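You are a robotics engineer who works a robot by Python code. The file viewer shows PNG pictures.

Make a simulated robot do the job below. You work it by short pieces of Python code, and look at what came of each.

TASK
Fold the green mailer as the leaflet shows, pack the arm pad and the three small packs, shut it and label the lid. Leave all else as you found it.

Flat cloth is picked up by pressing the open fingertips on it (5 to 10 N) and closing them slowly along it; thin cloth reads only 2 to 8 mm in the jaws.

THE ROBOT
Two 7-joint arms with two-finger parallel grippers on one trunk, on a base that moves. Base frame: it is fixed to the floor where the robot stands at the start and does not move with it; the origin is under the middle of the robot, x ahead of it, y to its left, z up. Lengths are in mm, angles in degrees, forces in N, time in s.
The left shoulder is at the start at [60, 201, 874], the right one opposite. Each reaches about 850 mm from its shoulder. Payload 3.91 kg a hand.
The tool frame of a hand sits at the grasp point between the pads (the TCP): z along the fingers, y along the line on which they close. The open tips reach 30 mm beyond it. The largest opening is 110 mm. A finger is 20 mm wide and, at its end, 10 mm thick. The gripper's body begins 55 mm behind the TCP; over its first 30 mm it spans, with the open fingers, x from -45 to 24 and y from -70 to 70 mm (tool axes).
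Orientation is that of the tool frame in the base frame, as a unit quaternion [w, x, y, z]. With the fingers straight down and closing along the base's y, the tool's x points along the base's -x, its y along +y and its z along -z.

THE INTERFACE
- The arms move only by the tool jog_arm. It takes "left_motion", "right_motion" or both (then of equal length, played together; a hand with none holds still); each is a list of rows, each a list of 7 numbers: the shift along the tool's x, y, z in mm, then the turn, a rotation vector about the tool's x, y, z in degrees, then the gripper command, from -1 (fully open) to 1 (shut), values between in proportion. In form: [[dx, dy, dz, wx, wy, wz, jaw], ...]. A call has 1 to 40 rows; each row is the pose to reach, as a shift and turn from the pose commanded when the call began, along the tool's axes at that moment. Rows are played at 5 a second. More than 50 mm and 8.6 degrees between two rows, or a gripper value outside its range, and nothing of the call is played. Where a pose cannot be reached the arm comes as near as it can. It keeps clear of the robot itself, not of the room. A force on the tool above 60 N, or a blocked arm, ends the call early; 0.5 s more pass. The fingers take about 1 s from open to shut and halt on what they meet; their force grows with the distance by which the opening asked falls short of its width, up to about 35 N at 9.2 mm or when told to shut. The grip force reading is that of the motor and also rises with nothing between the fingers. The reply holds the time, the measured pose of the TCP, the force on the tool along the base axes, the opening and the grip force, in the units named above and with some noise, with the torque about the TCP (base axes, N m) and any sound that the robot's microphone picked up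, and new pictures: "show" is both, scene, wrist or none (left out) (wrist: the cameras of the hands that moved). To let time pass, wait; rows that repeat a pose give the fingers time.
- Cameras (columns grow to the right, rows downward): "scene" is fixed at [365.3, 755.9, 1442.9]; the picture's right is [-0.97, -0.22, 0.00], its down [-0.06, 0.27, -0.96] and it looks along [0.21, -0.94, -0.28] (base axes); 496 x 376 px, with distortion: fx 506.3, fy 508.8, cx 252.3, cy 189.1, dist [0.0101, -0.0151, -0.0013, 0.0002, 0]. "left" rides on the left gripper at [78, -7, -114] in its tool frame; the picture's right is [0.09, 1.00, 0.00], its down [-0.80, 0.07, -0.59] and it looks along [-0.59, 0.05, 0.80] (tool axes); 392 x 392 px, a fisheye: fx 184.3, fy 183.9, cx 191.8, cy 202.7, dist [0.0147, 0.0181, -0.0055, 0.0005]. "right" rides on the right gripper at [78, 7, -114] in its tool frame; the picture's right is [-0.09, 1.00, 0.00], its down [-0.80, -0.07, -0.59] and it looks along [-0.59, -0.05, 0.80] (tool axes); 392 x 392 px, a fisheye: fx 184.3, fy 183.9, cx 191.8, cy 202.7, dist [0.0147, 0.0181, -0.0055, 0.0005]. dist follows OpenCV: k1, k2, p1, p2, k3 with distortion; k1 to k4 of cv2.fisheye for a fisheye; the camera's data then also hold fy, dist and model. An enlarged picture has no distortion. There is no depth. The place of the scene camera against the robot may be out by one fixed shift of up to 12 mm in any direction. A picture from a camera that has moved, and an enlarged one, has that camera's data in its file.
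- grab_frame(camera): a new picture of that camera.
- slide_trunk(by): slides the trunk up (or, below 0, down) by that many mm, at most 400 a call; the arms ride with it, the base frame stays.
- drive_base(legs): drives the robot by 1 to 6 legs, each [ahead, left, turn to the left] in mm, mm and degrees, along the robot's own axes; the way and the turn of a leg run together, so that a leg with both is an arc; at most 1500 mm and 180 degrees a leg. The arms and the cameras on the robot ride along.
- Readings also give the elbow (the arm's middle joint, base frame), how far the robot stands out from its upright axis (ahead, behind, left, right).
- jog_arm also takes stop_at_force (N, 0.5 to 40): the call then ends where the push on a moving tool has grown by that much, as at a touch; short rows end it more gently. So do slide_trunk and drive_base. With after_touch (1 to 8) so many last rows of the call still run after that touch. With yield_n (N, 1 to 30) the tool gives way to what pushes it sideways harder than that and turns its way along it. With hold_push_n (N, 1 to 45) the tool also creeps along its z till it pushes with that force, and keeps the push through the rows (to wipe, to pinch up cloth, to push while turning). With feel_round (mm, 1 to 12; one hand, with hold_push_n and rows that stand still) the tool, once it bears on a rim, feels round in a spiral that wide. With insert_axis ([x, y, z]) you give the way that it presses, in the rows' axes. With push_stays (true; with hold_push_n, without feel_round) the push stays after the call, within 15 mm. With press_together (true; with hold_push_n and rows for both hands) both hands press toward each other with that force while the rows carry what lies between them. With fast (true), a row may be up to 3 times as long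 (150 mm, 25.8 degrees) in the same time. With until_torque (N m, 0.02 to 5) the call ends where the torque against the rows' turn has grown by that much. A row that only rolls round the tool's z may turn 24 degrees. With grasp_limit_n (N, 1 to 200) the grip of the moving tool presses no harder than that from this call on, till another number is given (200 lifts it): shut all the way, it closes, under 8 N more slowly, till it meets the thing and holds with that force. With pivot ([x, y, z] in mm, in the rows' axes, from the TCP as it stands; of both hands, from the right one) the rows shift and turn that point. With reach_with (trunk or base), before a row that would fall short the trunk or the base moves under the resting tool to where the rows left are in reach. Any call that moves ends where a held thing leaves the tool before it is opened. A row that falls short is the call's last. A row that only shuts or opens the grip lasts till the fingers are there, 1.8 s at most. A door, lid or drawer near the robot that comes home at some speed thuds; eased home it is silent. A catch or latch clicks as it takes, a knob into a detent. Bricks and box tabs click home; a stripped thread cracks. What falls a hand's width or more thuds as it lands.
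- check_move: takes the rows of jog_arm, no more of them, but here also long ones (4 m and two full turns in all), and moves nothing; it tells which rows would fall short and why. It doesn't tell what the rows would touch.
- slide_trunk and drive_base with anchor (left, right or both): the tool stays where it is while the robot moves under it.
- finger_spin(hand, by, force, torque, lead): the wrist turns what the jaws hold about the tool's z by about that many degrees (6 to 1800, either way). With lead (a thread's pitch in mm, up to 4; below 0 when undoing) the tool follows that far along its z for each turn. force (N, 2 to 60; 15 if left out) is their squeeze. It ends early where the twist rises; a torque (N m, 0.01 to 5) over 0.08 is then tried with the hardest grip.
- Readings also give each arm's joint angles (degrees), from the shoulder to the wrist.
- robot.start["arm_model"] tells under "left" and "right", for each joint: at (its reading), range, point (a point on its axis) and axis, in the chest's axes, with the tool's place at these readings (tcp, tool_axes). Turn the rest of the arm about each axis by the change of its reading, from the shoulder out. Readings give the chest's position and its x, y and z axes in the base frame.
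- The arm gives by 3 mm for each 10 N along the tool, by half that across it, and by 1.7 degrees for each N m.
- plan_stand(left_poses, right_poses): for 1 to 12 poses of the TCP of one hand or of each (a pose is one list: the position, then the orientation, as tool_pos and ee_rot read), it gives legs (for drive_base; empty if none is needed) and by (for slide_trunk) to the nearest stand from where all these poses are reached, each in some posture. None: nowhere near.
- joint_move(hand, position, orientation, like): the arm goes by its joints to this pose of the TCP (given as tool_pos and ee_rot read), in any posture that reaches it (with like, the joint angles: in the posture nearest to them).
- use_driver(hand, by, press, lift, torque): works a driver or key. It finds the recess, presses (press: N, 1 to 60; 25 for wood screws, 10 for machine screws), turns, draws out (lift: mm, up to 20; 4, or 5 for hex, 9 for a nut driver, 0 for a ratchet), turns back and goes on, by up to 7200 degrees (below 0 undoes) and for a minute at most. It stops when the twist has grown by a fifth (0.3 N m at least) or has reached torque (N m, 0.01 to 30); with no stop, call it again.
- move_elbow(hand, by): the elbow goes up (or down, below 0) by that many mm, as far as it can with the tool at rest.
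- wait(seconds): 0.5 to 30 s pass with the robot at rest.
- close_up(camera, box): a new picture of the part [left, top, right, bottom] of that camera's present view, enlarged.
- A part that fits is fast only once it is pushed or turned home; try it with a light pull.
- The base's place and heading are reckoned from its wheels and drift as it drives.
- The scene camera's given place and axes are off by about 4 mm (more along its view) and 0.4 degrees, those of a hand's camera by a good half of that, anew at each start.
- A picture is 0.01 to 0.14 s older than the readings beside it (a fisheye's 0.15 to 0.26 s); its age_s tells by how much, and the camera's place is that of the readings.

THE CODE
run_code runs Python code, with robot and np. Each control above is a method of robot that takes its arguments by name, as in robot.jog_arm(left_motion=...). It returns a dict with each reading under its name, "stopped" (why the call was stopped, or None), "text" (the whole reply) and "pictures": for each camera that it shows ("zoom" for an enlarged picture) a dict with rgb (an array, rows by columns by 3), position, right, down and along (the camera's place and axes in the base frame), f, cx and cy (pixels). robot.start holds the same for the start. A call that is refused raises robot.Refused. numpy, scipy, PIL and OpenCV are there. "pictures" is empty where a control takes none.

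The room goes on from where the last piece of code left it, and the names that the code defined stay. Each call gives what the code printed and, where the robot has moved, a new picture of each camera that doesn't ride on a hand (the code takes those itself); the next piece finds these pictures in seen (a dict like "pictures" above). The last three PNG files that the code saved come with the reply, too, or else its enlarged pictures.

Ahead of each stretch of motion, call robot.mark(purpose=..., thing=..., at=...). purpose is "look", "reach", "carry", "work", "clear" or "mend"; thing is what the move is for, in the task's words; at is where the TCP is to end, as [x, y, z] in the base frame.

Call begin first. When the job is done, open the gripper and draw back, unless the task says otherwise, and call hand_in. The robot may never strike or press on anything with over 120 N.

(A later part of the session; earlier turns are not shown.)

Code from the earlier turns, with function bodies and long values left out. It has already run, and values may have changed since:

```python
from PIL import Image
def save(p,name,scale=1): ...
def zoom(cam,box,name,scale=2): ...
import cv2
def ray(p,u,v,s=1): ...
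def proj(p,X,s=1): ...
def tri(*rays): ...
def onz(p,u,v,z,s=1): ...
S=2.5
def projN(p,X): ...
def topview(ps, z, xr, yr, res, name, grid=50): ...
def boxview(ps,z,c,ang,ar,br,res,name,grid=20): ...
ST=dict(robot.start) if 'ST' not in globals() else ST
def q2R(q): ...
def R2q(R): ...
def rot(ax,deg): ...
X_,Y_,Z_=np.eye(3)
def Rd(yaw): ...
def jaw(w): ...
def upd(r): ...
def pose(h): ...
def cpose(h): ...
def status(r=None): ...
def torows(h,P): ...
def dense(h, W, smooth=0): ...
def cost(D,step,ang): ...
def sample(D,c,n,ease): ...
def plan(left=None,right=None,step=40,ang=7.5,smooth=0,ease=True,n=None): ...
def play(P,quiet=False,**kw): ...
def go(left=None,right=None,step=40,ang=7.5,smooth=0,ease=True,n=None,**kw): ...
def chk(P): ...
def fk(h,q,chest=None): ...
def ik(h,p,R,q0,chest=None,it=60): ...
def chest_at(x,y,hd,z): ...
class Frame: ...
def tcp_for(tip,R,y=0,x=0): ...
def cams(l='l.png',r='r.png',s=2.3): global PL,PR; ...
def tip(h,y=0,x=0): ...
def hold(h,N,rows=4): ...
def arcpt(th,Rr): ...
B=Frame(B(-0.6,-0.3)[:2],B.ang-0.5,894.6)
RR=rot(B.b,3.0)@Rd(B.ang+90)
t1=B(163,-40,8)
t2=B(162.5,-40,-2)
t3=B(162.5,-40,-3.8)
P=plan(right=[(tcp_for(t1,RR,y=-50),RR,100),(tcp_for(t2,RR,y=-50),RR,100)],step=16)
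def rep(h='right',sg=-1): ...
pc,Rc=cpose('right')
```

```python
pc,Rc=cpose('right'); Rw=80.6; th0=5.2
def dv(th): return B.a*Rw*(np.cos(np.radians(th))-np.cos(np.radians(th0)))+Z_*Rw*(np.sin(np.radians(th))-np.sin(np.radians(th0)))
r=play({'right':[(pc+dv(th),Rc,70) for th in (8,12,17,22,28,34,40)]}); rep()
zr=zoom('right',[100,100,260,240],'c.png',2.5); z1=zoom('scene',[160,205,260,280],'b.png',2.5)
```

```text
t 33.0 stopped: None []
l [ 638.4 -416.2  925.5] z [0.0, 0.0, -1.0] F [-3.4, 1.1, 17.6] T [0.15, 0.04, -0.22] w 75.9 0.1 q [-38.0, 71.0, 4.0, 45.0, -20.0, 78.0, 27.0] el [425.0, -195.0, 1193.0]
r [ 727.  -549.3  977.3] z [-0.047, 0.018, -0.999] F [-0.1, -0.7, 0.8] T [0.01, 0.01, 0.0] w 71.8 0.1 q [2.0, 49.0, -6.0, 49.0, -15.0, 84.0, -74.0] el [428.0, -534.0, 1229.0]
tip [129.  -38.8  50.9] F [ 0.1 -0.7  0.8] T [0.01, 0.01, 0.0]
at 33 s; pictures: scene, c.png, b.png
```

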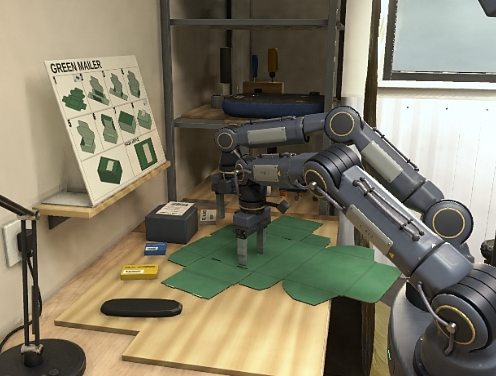

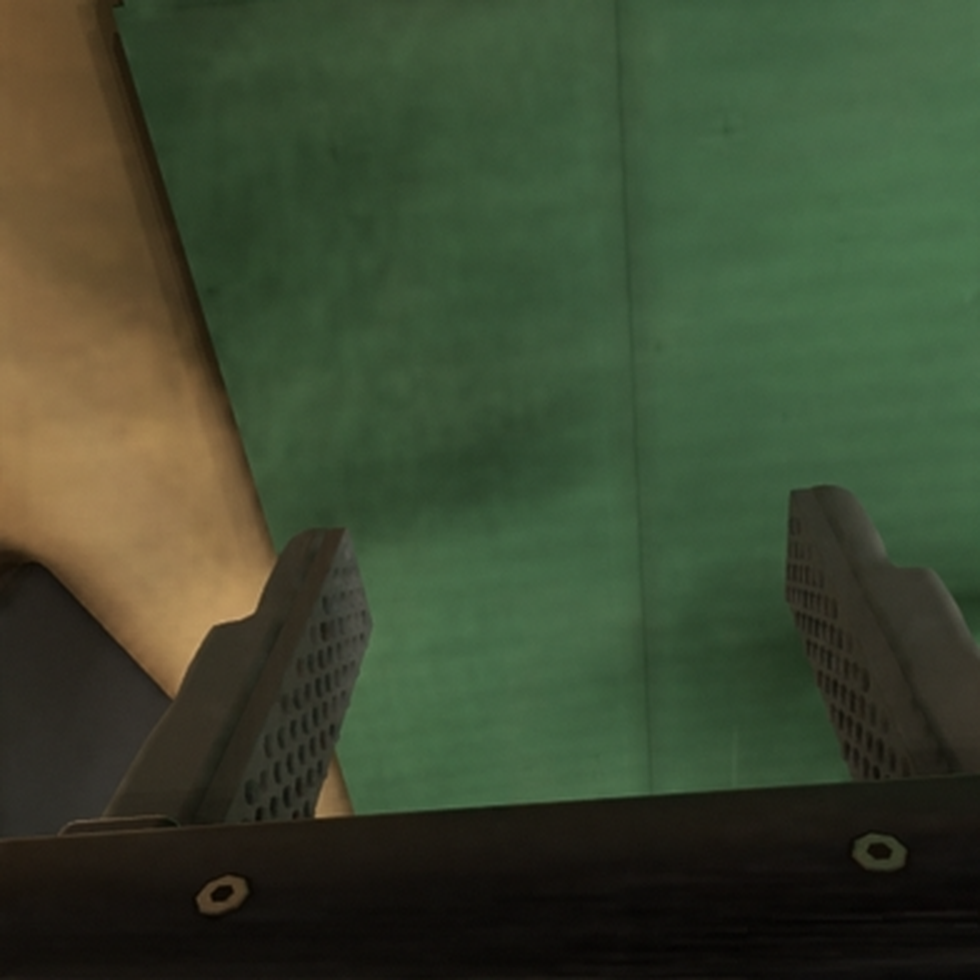

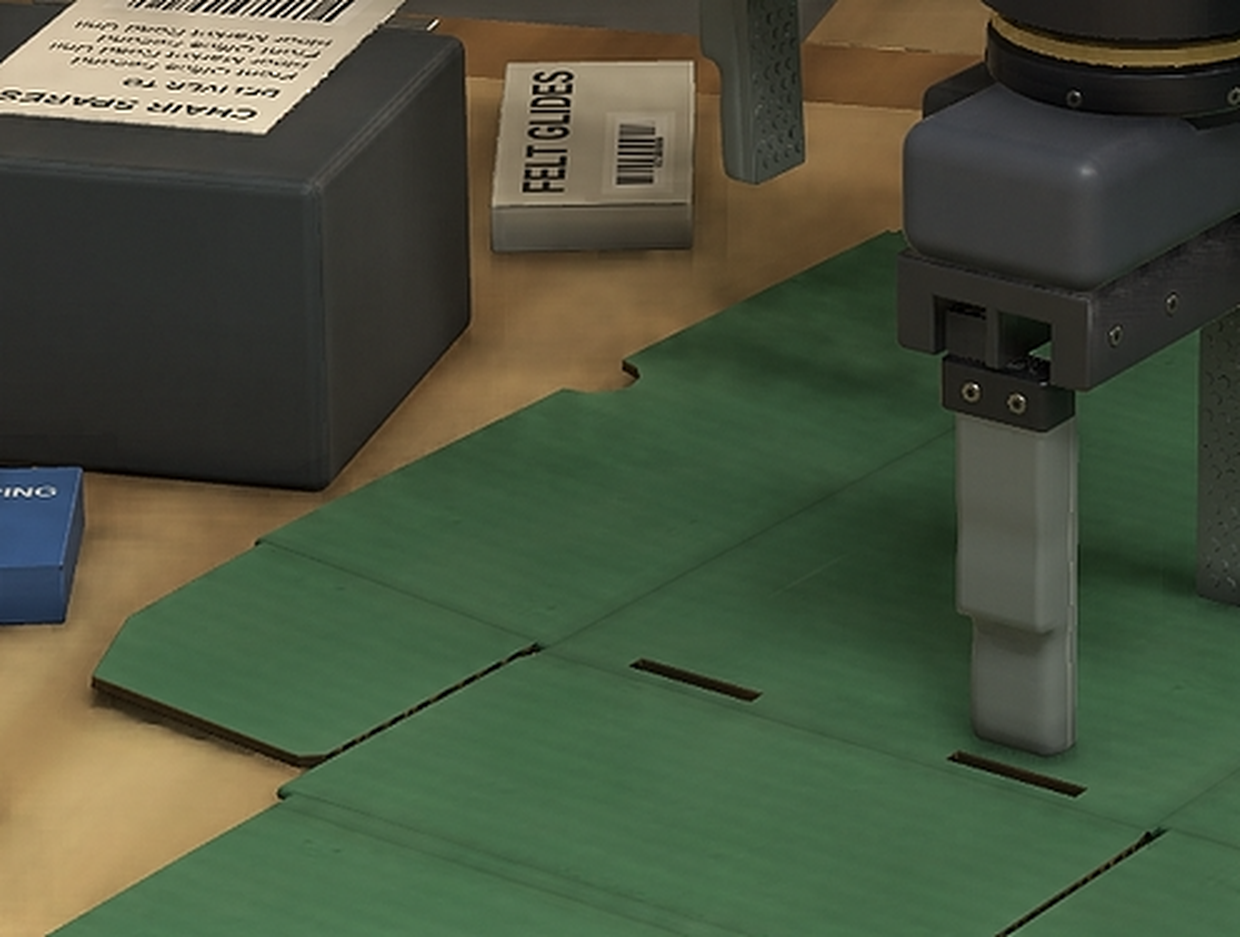

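```python
_=boxview([zr],894.7,B.c[:2],B.ang,(40,180),(-200,20),0.2,'a.png',10)
RR=rot(B.b,5.0)@Rd(B.ang+90); w=70
robot.mark(purpose='mend',thing='front wall edge',at=[float(x) for x in B(120,-80,30)])
T=lambda a,z,b=-80:(tcp_for(B(a,b,z),RR,y=-35.5),RR,w)
P=plan(right=[T(160,20),T(161,0)],step=22)
P['right']+=[T(158,-1.3),T(154,-1.5),T(151,-1.5)]
r=play(P); rep()
zr=zoom('right',[100,100,260,240],'c.png',2.5)
```

```text
t 35.2 stopped: None []
l [ 638.4 -416.2  925.6] z [0.0, 0.0, -1.0] F [-3.8, 1.1, 17.7] T [0.14, 0.08, -0.17] w 75.9 0.1 q [-38.0, 71.0, 4.0, 45.0, -20.0, 78.0, 27.0] el [426.0, -196.0, 1195.0]
r [ 737.7 -596.8  926.4] z [-0.073, 0.024, -0.997] F [6.3, -2.3, 0.8] T [-0.07, -0.22, -0.05] w 73.8 3.0 q [8.0, 55.0, -6.0, 42.0, -14.0, 83.0, -79.0] el [444.0, -554.0, 1190.0]
tip [155.  -80.2  -1. ] F [ 6.7 -0.1  0.8] T [0.01, -0.23, -0.05]
at 35 s; pictures: scene, a.png, c.png
```

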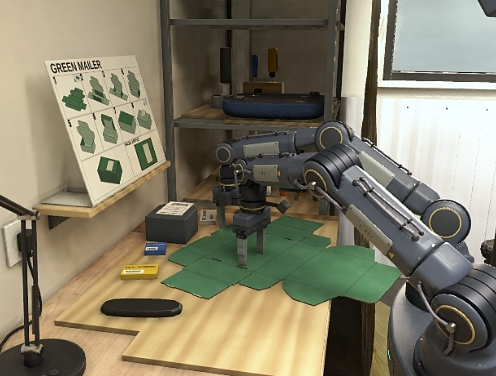

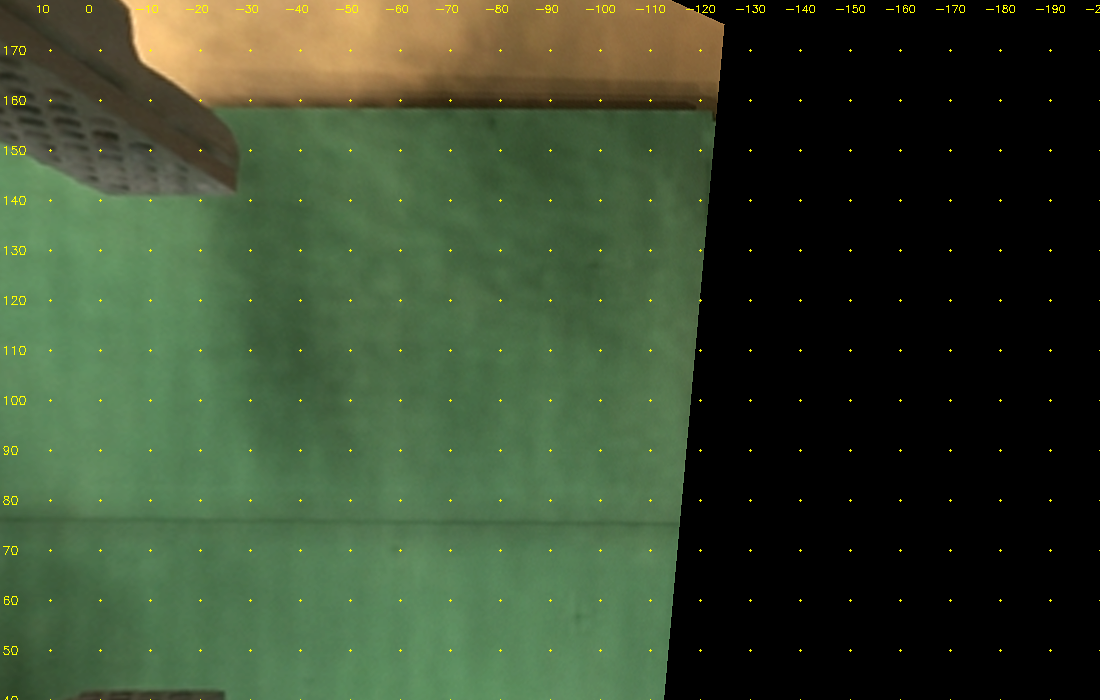

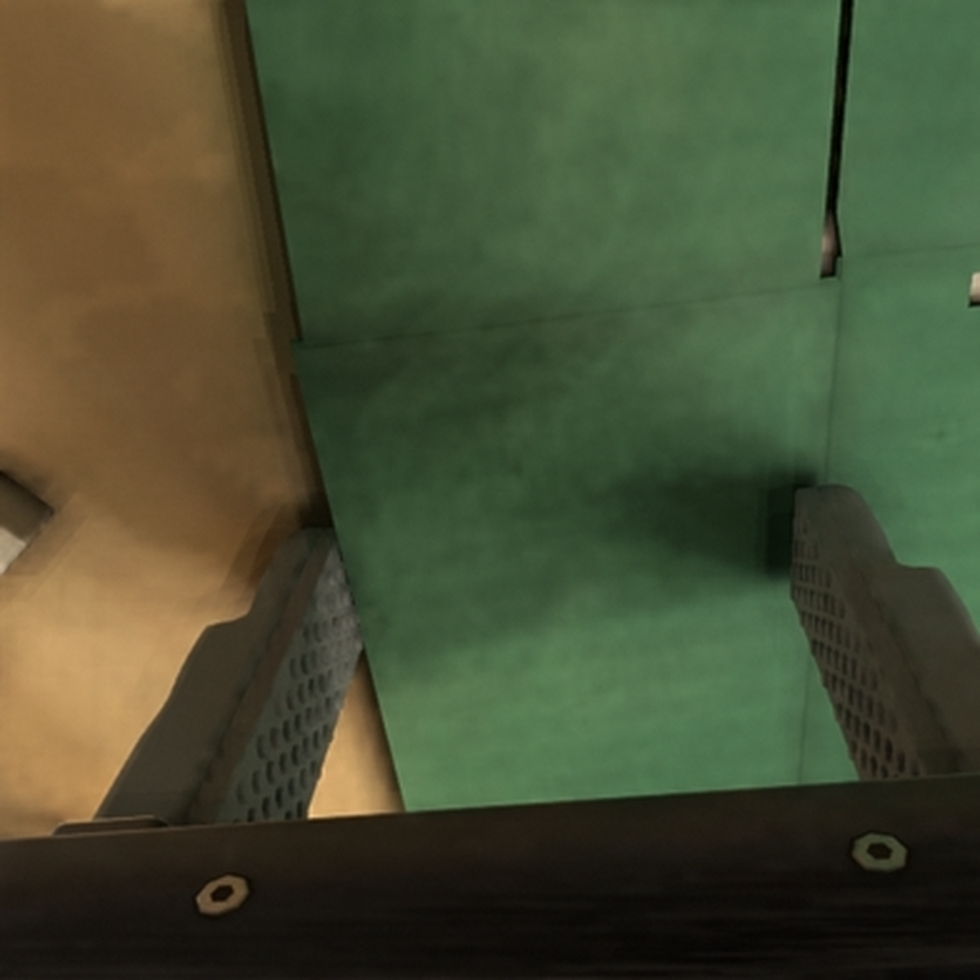

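```python
robot.mark(purpose='work',thing='raise the front wall',at=[float(x) for x in B(5,-80,75)])
pc0,Rc=cpose('right'); th0=3.0
def dv2(th): 
    e=0.03*(th-th0); u=B.a*np.cos(np.radians(th))+Z_*np.sin(np.radians(th))
    return dv(th)-u*e
r=play({'right':[(pc0+dv2(th),Rc,70) for th in (5,9,14,20,25)]}); rep()
zr=zoom('right',[100,100,260,240],'c.png',2.5)
```

```text
t 36.7 stopped: None []
l [ 638.4 -416.   925.6] z [-0.002, 0.0, -1.0] F [-4.2, 3.5, 16.5] T [0.1, 0.16, -0.18] w 75.9 0.1 q [-38.0, 71.0, 4.0, 45.0, -20.0, 78.0, 27.0] el [426.0, -196.0, 1195.0]
r [ 729.8 -594.4  955.7] z [-0.072, 0.023, -0.997] F [6.4, -4.0, -1.0] T [-0.11, -0.15, -0.15] w 73.7 3.5 q [7.0, 52.0, -6.0, 44.0, -15.0, 85.0, -79.0] el [436.0, -557.0, 1207.0]
tip [146.8 -80.7  28.4] F [ 7.4 -1.6 -1. ] T [-0.05, -0.18, -0.15]
at 37 s; pictures: scene, c.png
```

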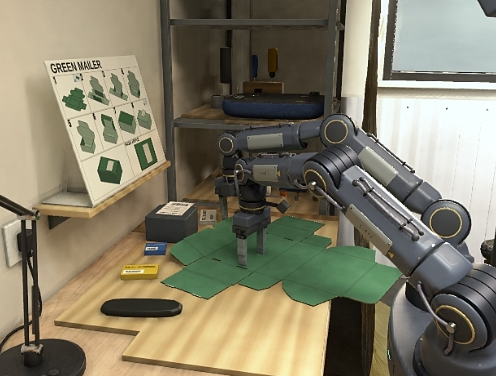

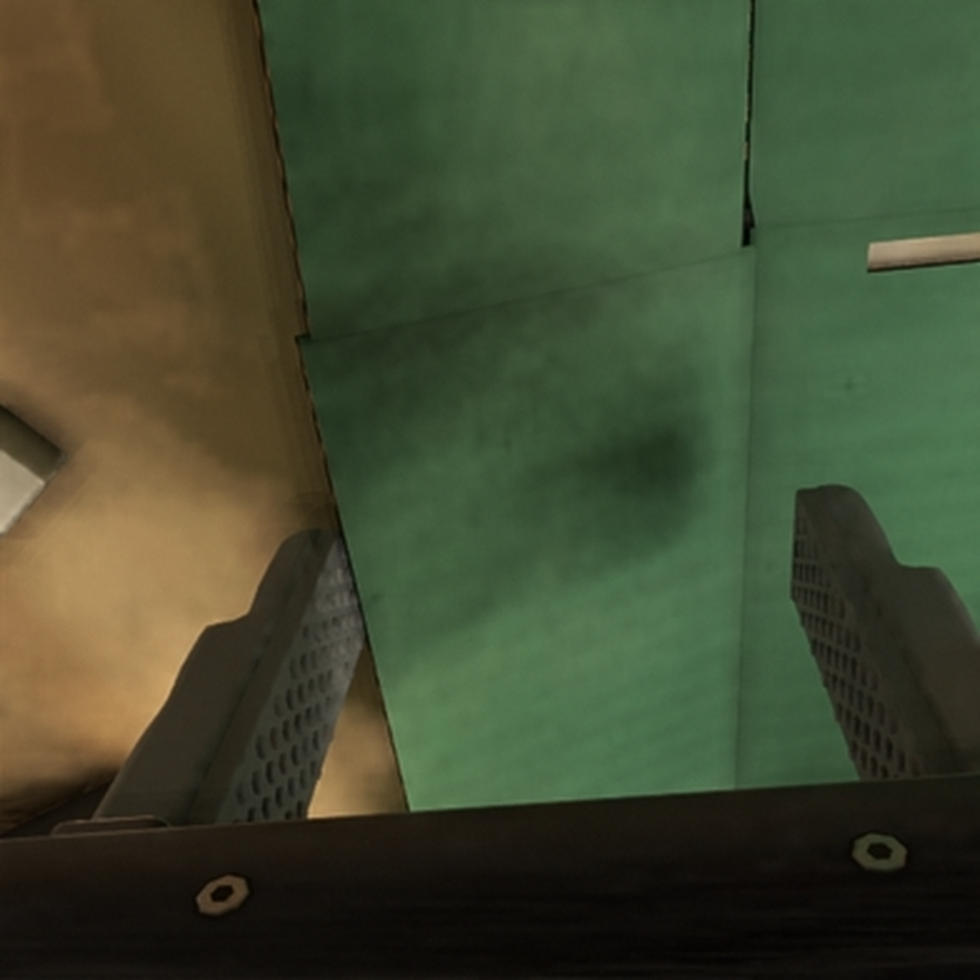

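```python
rows=[(pc0+dv2(th),Rc,70) for th in (30,36,42,47)]
last=B.inv(rows[-1][0]+Rc@np.array([0,-35.5,30])); print(last)
T=lambda a,z,b=-80:(tcp_for(B(a,b,z),Rc,y=-35.5),Rc,70)
rows+=[T(a,z) for a,z in ((116,56),(104,57),(90,57),(76,57),(63,56),(52,54),(44,52))]
r=play({'right':rows}); rep()
z1=zoom('scene',[160,195,260,270],'b.png',2.5); zr=zoom('right',[100,60,300,240],'c.png',2.5)
```

```text
[124.6 -80.   52.3]
t 39.7 stopped: None []
l [ 638.4 -416.   925.5] z [0.0, 0.0, -1.0] F [-3.4, 2.8, 18.7] T [0.11, 0.13, -0.18] w 75.9 0.0 q [-38.0, 71.0, 4.0, 45.0, -20.0, 78.0, 27.0] el [428.0, -194.0, 1191.0]
r [ 636.2 -559.8  979.3] z [-0.076, 0.034, -0.997] F [1.8, -1.5, 1.8] T [-0.01, -0.11, 0.0] w 71.9 1.0 q [2.0, 33.0, -6.0, 75.0, -16.0, 75.0, -73.0] el [357.0, -557.0, 1286.0]
tip [ 45.9 -78.6  51.8] F [ 2.2 -0.8  1.8] T [0.03, -0.11, 0.0]
at 40 s; pictures: scene, b.png, c.png
```

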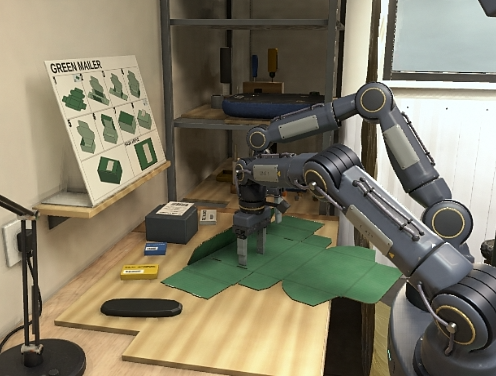

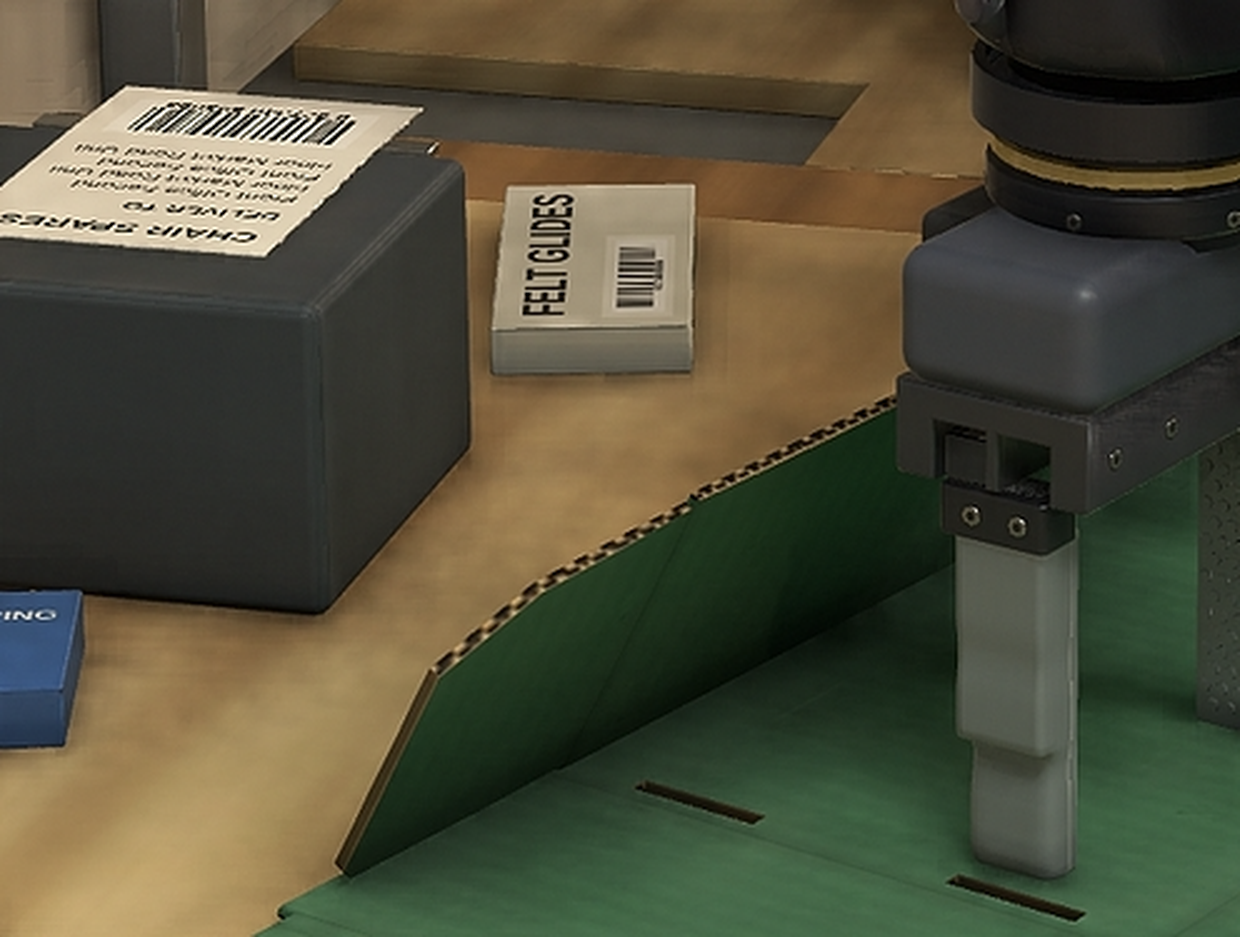

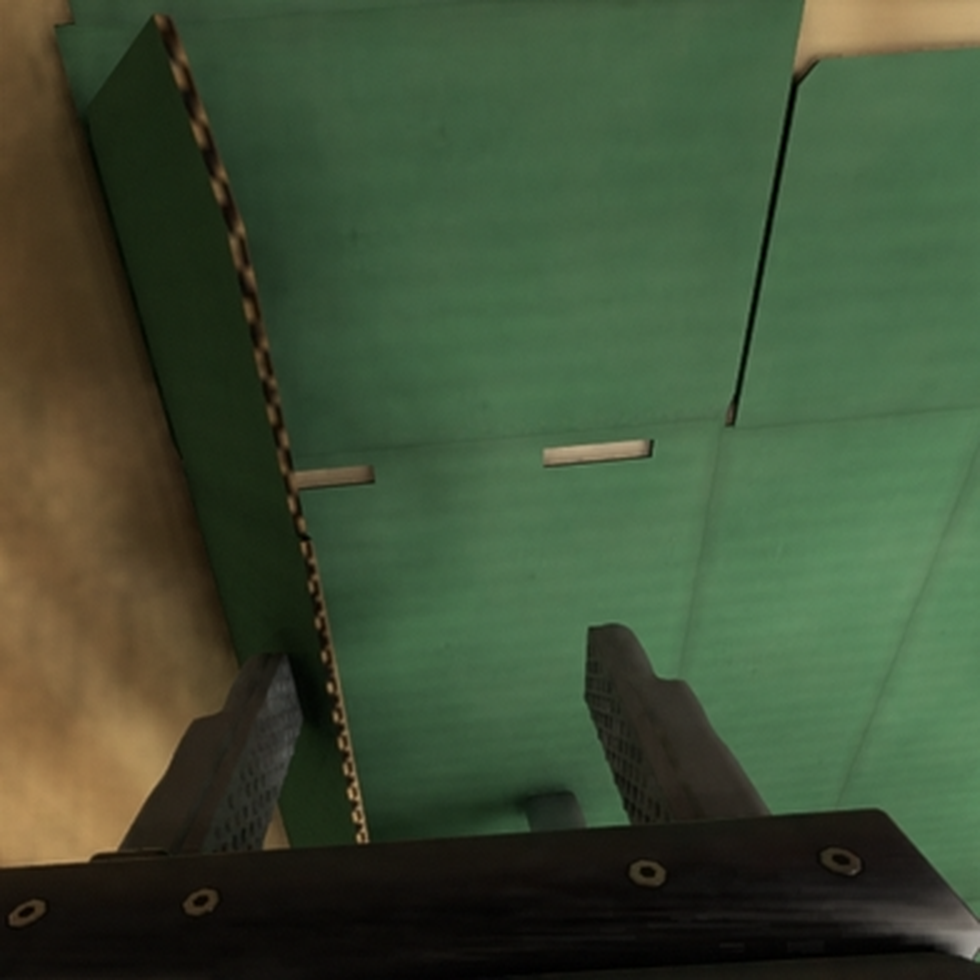

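```python
r=play({'right':[T(a,z) for a,z in ((52,54),(66,56),(82,57),(96,57))]}); rep()
z1=zoom('scene',[160,195,260,270],'b.png',2.5); zr=zoom('right',[100,60,300,240],'c.png',2.5)
```

```text
t 41.3 stopped: None []
l [ 638.4 -416.   925.6] z [0.0, 0.0, -1.0] F [-3.3, 2.3, 18.6] T [0.12, 0.11, -0.15] w 75.9 0.0 q [-38.0, 71.0, 4.0, 45.0, -20.0, 78.0, 27.0] el [428.0, -194.0, 1191.0]
r [ 683.2 -577.4  984.6] z [-0.077, 0.029, -0.997] F [1.4, -0.3, -0.8] T [-0.03, -0.02, 0.0] w 71.1 1.1 q [4.0, 41.0, -6.0, 59.0, -15.0, 82.0, -76.0] el [393.0, -556.0, 1258.0]
tip [ 95.7 -79.8  57.2] F [ 1.4  0.2 -0.8] T [-0.02, -0.03, 0.0]
at 41 s; pictures: scene, b.png, c.png
```

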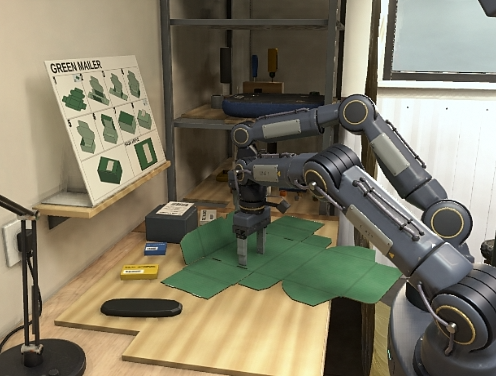

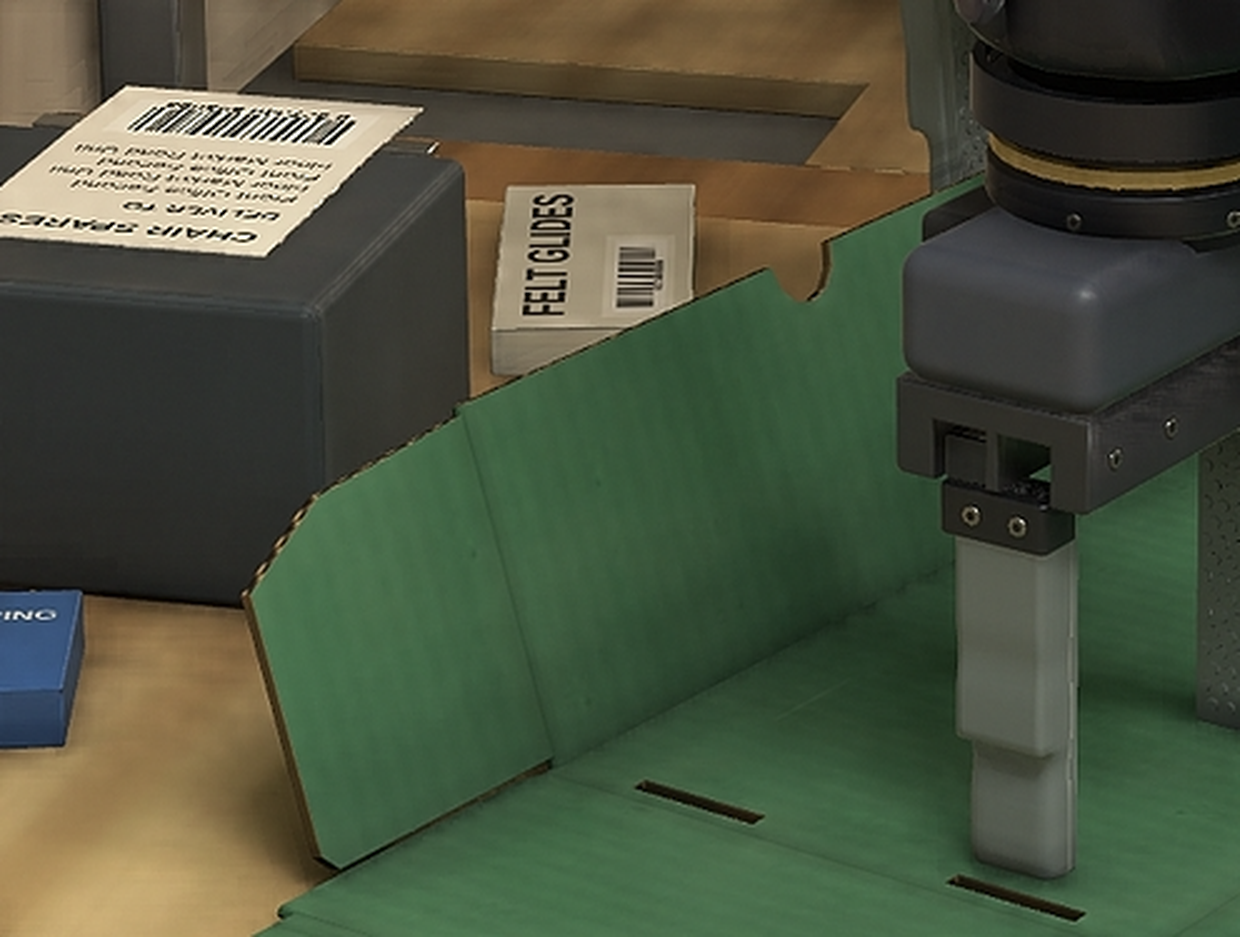

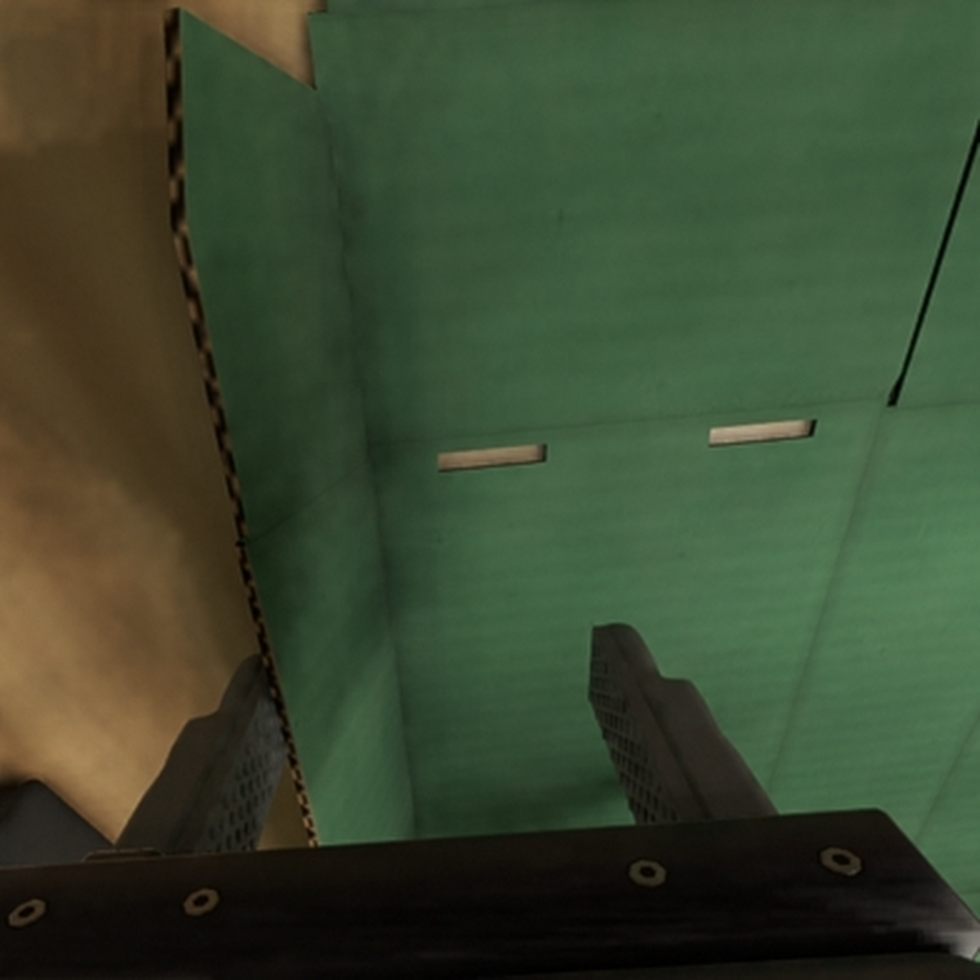

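```python
r=play({'right':[T(a,z) for a,z in ((108,55),(122,50),(134,44),(140,40),(140,40),(140,40))]}); rep()
z1=zoom('scene',[160,195,260,270],'b.png',2.5); zr=zoom('right',[100,60,300,240],'c.png',2.5)
```

```text
t 42.6 stopped: None ['left_mean force: [-3.92, 2.18, 18.55]', 'right_mean force: [0.14, -0.06, 0.1]']
l [ 638.4 -416.   925.5] z [0.0, 0.0, -1.0] F [-4.3, 3.5, 18.6] T [0.15, 0.12, -0.17] w 75.9 0.1 q [-38.0, 71.0, 4.0, 45.0, -20.0, 78.0, 27.0] el [428.0, -194.0, 1191.0]
r [ 725.2 -591.8  966.7] z [-0.081, 0.031, -0.996] F [0.2, 1.0, 0.3] T [0.0, -0.02, 0.0] w 69.2 0.1 q [7.0, 51.0, -5.0, 43.0, -15.0, 88.0, -79.0] el [440.0, -552.0, 1214.0]
tip [139.  -79.4  39.2] F [-0.1  1.   0.3] T [0.01, -0.02, 0.0]
at 43 s; pictures: scene, b.png, c.png
```

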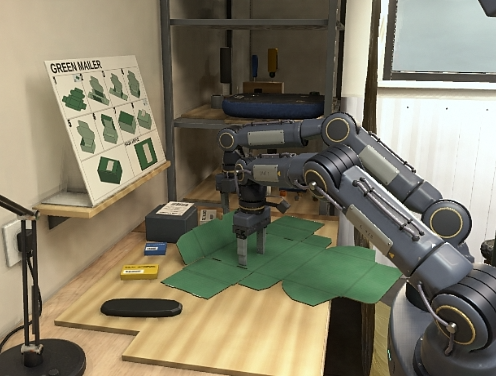

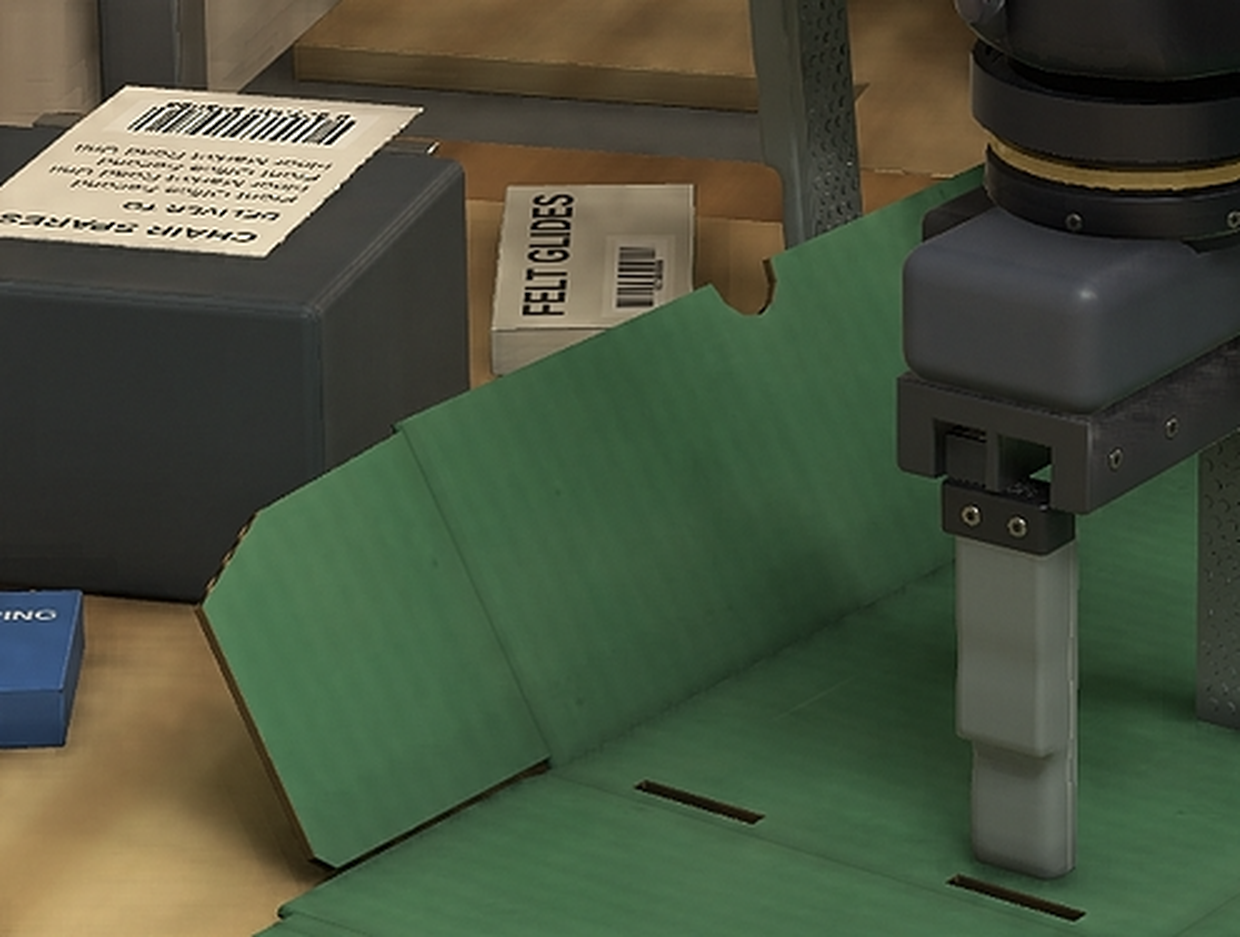

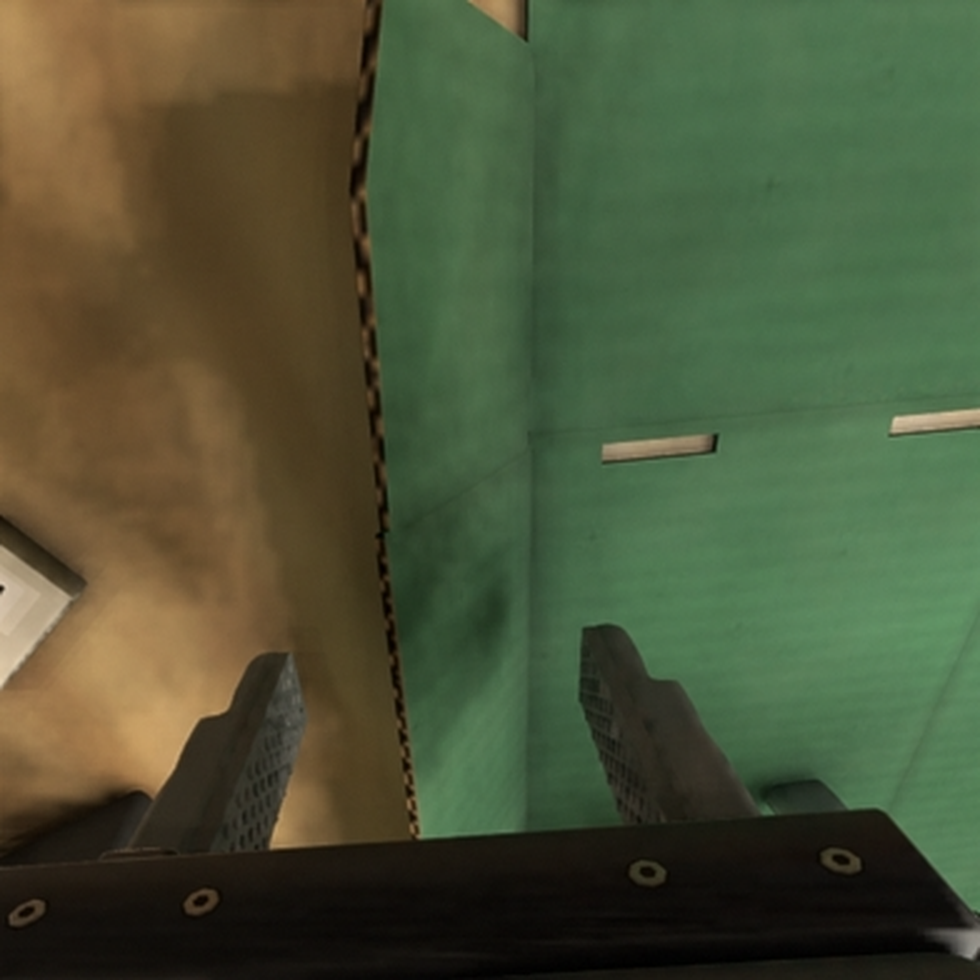

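```python
lib2=r'''
from scipy.optimize import least_squares
HA,HB,HW,EB=76.7,119.8,81.3,117.0
def panels():
    P={}
    P['base']=(None,None,[(HA,HB),(HA,-HB),(-HA,-HB),(-HA,HB)])
    P['front']=('base',((HA,0),(0,-1)),[(HA,EB),(HA+HW,EB),(HA+HW,-EB),(HA,-EB)])
    P['back']=('base',((-HA,0),(0,1)),[(-HA,EB),(-HA-HW,EB),(-HA-HW,-EB),(-HA,-EB)])
    l0=-HA-HW; l1=l0-149.5
    P['lid']=('back',((l0,0),(0,1)),[(l0,110),(l1,110),(l1,-110),(l0,-110)])
    P['tuck']=('lid',((l1,0),(0,1)),[(l1,106),(l1-58,106),(l1-70,101),(l1-75,89),(l1-75,-89),(l1-70,-101),(l1-58,-106),(l1,-106)])
    for n,s in(('L',1),('R',-1)):
        for w,t in(('f',1),('b',-1)):
            P['ear'+w+n]=('front' if t>0 else 'back',((0,s*EB),(s,0)),[(t*(HA+3.5),s*EB),(t*(HA+3.5),s*185),(t*(HA+7.5),s*188.5),(t*(HA+64),s*188.5),(t*(HA+77.5),s*163),(t*(HA+79.5),s*EB)])
        P['out'+n]=('base',((0,s*HB),(s,0)),[(78,s*HB),(78,s*200.5),(-78,s*200.5),(-78,s*HB)])
        P['spine'+n]=('out'+n,((0,s*200.5),(s,0)),[(74.5,s*200.5),(74.5,s*207),(-74.5,s*207),(-74.5,s*200.5)])
        P['in'+n]=('spine'+n,((0,s*207),(s,0)),[(74.5,s*207),(71.5,s*286),(55,s*286),(53,s*289),(28,s*289),(26,s*286),(-26,s*286),(-28,s*289),(-53,s*289),(-55,s*286),(-71.5,s*286),(-74.5,s*207)])
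        P['flap'+n]=('lid',((0,s*110),(s,0)),[(l0-3,s*110),(l0-8,s*128),(l0-22,s*149),(l0-42,s*168),(l0-66,s*184),(l0-120,s*184),(l1+6,s*110)])
    return P
PN=panels()
def ptf(name,ang):
    par,h,_=PN[name]
    if par is None: return np.eye(3),np.zeros(3)
    R,t=ptf(par,ang); p=np.array([*h[0],0.]); Q=rot([*h[1],0],ang.get(name,0))
    return R@Q, R@(p-Q@p)+t
def mpt(F,ang,name,a,b,z=0):
    R,t=ptf(name,ang); return F(*(R@np.array([a,b,z])+t))
def poly(F,ang,name): return np.array([mpt(F,ang,name,a,b) for a,b in PN[name][2]])
SOFF=np.zeros(3) if 'SOFF' not in globals() else SOFF
def fix(p):
    if abs(p['position'][1]-755.9)<0.2 and abs(p['position'][2]-1442.9)<0.2:
        q=dict(p); q['position']=np.array(p['position'])+SOFF; return q
    return p
def overlay(p,F,ang,name,s=2.5,names=None,gain=1.2):
    p=fix(p); im=np.array(Image.fromarray(p['rgb'].astype('uint8')).resize((int(p['rgb'].shape[1]*s),int(p['rgb'].shape[0]*s)),Image.LANCZOS))
    im=np.clip(im*gain,0,255).astype('uint8')
    polys=[poly(F,ang,n) for n in (names or PN)]+[np.array([F(t*25,s_*111.5),F(t*57,s_*111.5),F(t*57,s_*116),F(t*25,s_*116)]) for t in(1,-1) for s_ in(1,-1)]
    for V in polys:
        pts=np.concatenate([np.linspace(V[i],V[(i+1)%len(V)],10) for i in range(len(V))])
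        u,v=projN(p,pts); uv=(np.stack([u,v],-1)+0.5)*s-0.5
        for a,b in zip(uv[:-1],uv[1:]):
            if np.abs(np.r_[a,b]).max()<4000: cv2.line(im,tuple(np.round(a).astype(int).tolist()),tuple(np.round(b).astype(int).tolist()),(255,60,255),1,cv2.LINE_AA)
    Image.fromarray(im).save(name)
def fit(F,ang,obs,free=(),posefree=True,s=2.5):
    # obs: (picture,u,v,panel,a,b)
    def un(x):
        F2=Frame(x[:2],x[2],F.c[2]) if posefree else F
        a2=dict(ang); a2.update(dict(zip(free,x[3:]))); return F2,a2
    def res(x):
        F2,a2=un(x); out=[]
        for p,u,v,n,a,b in obs:
            o,d=ray(fix(p),u,v,s); out+=list(np.cross(mpt(F2,a2,n,a,b)-o,d))
        return np.r_[out,0.01*(x[:3]-[F.c[0],F.c[1],F.ang])]
    r=least_squares(res,np.r_[F.c[:2],F.ang,[ang.get(k,0) for k in free]])
    F2,a2=un(r.x); print('fit',F2.c,round(F2.ang,2),{k:round(float(a2[k]),1) for k in free},'res',np.linalg.norm(r.fun[:-3].reshape(-1,3),axis=1))
    return F2,a2
'''
exec(lib2)
ANG={'front':62}
B,ANG=fit(B,ANG,[(zr,659,448,'base',41,-113.7),(zr,529,435,'base',HA,-HB),(zr,385,535,'front',HA+HW,-EB),(zr,890,427,'base',-25,-113.7)],free=('front',))
# scene offset from blank points and the left fingertip
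pl,Rl=pose('left')
obs=[(700,802,mpt(B,ANG,'base',41,113.7)),(1017,898,mpt(B,ANG,'base',-41,113.7)),(399,427,mpt(B,ANG,'front',HA+HW,EB)),(551,768,mpt(B,ANG,'base',HA,HB)),(280,910,mpt(B,ANG,'outL',78,200.5))]
for u,v,X in obs:
    o,d=ray(z1,u,v,S); e=(X-o)-((X-o)@d)*d; print(e)
SOFF=np.mean([(X-ray(z1,u,v,S)[0])-((X-ray(z1,u,v,S)[0])@ray(z1,u,v,S)[1])*ray(z1,u,v,S)[1] for u,v,X in obs],0); print(SOFF)
zs=zoom('scene',[150,195,410,320],'b.png',2.5)
overlay(zs,B,ANG,'b.png'); overlay(zr,B,ANG,'c.png'); PL=robot.grab_frame(camera='left')['pictures']['left']; overlay(PL,B,ANG,'a.png')
```

```text
fit [ 648.2 -483.   894.6] -20.89 {'front': 60.6} res [0.4 0.2 0.1 0.6]
[ 2.2  3.9 -6.9]
[ 1.1  3.4 -6.6]
[ 2.4  2.8 -4.8]
[ 2.8  4.6 -7.8]
[ 0.7  3.6 -6.6]
[ 1.9  3.7 -6.5]
at 43 s; pictures: b.png, c.png, a.png
```

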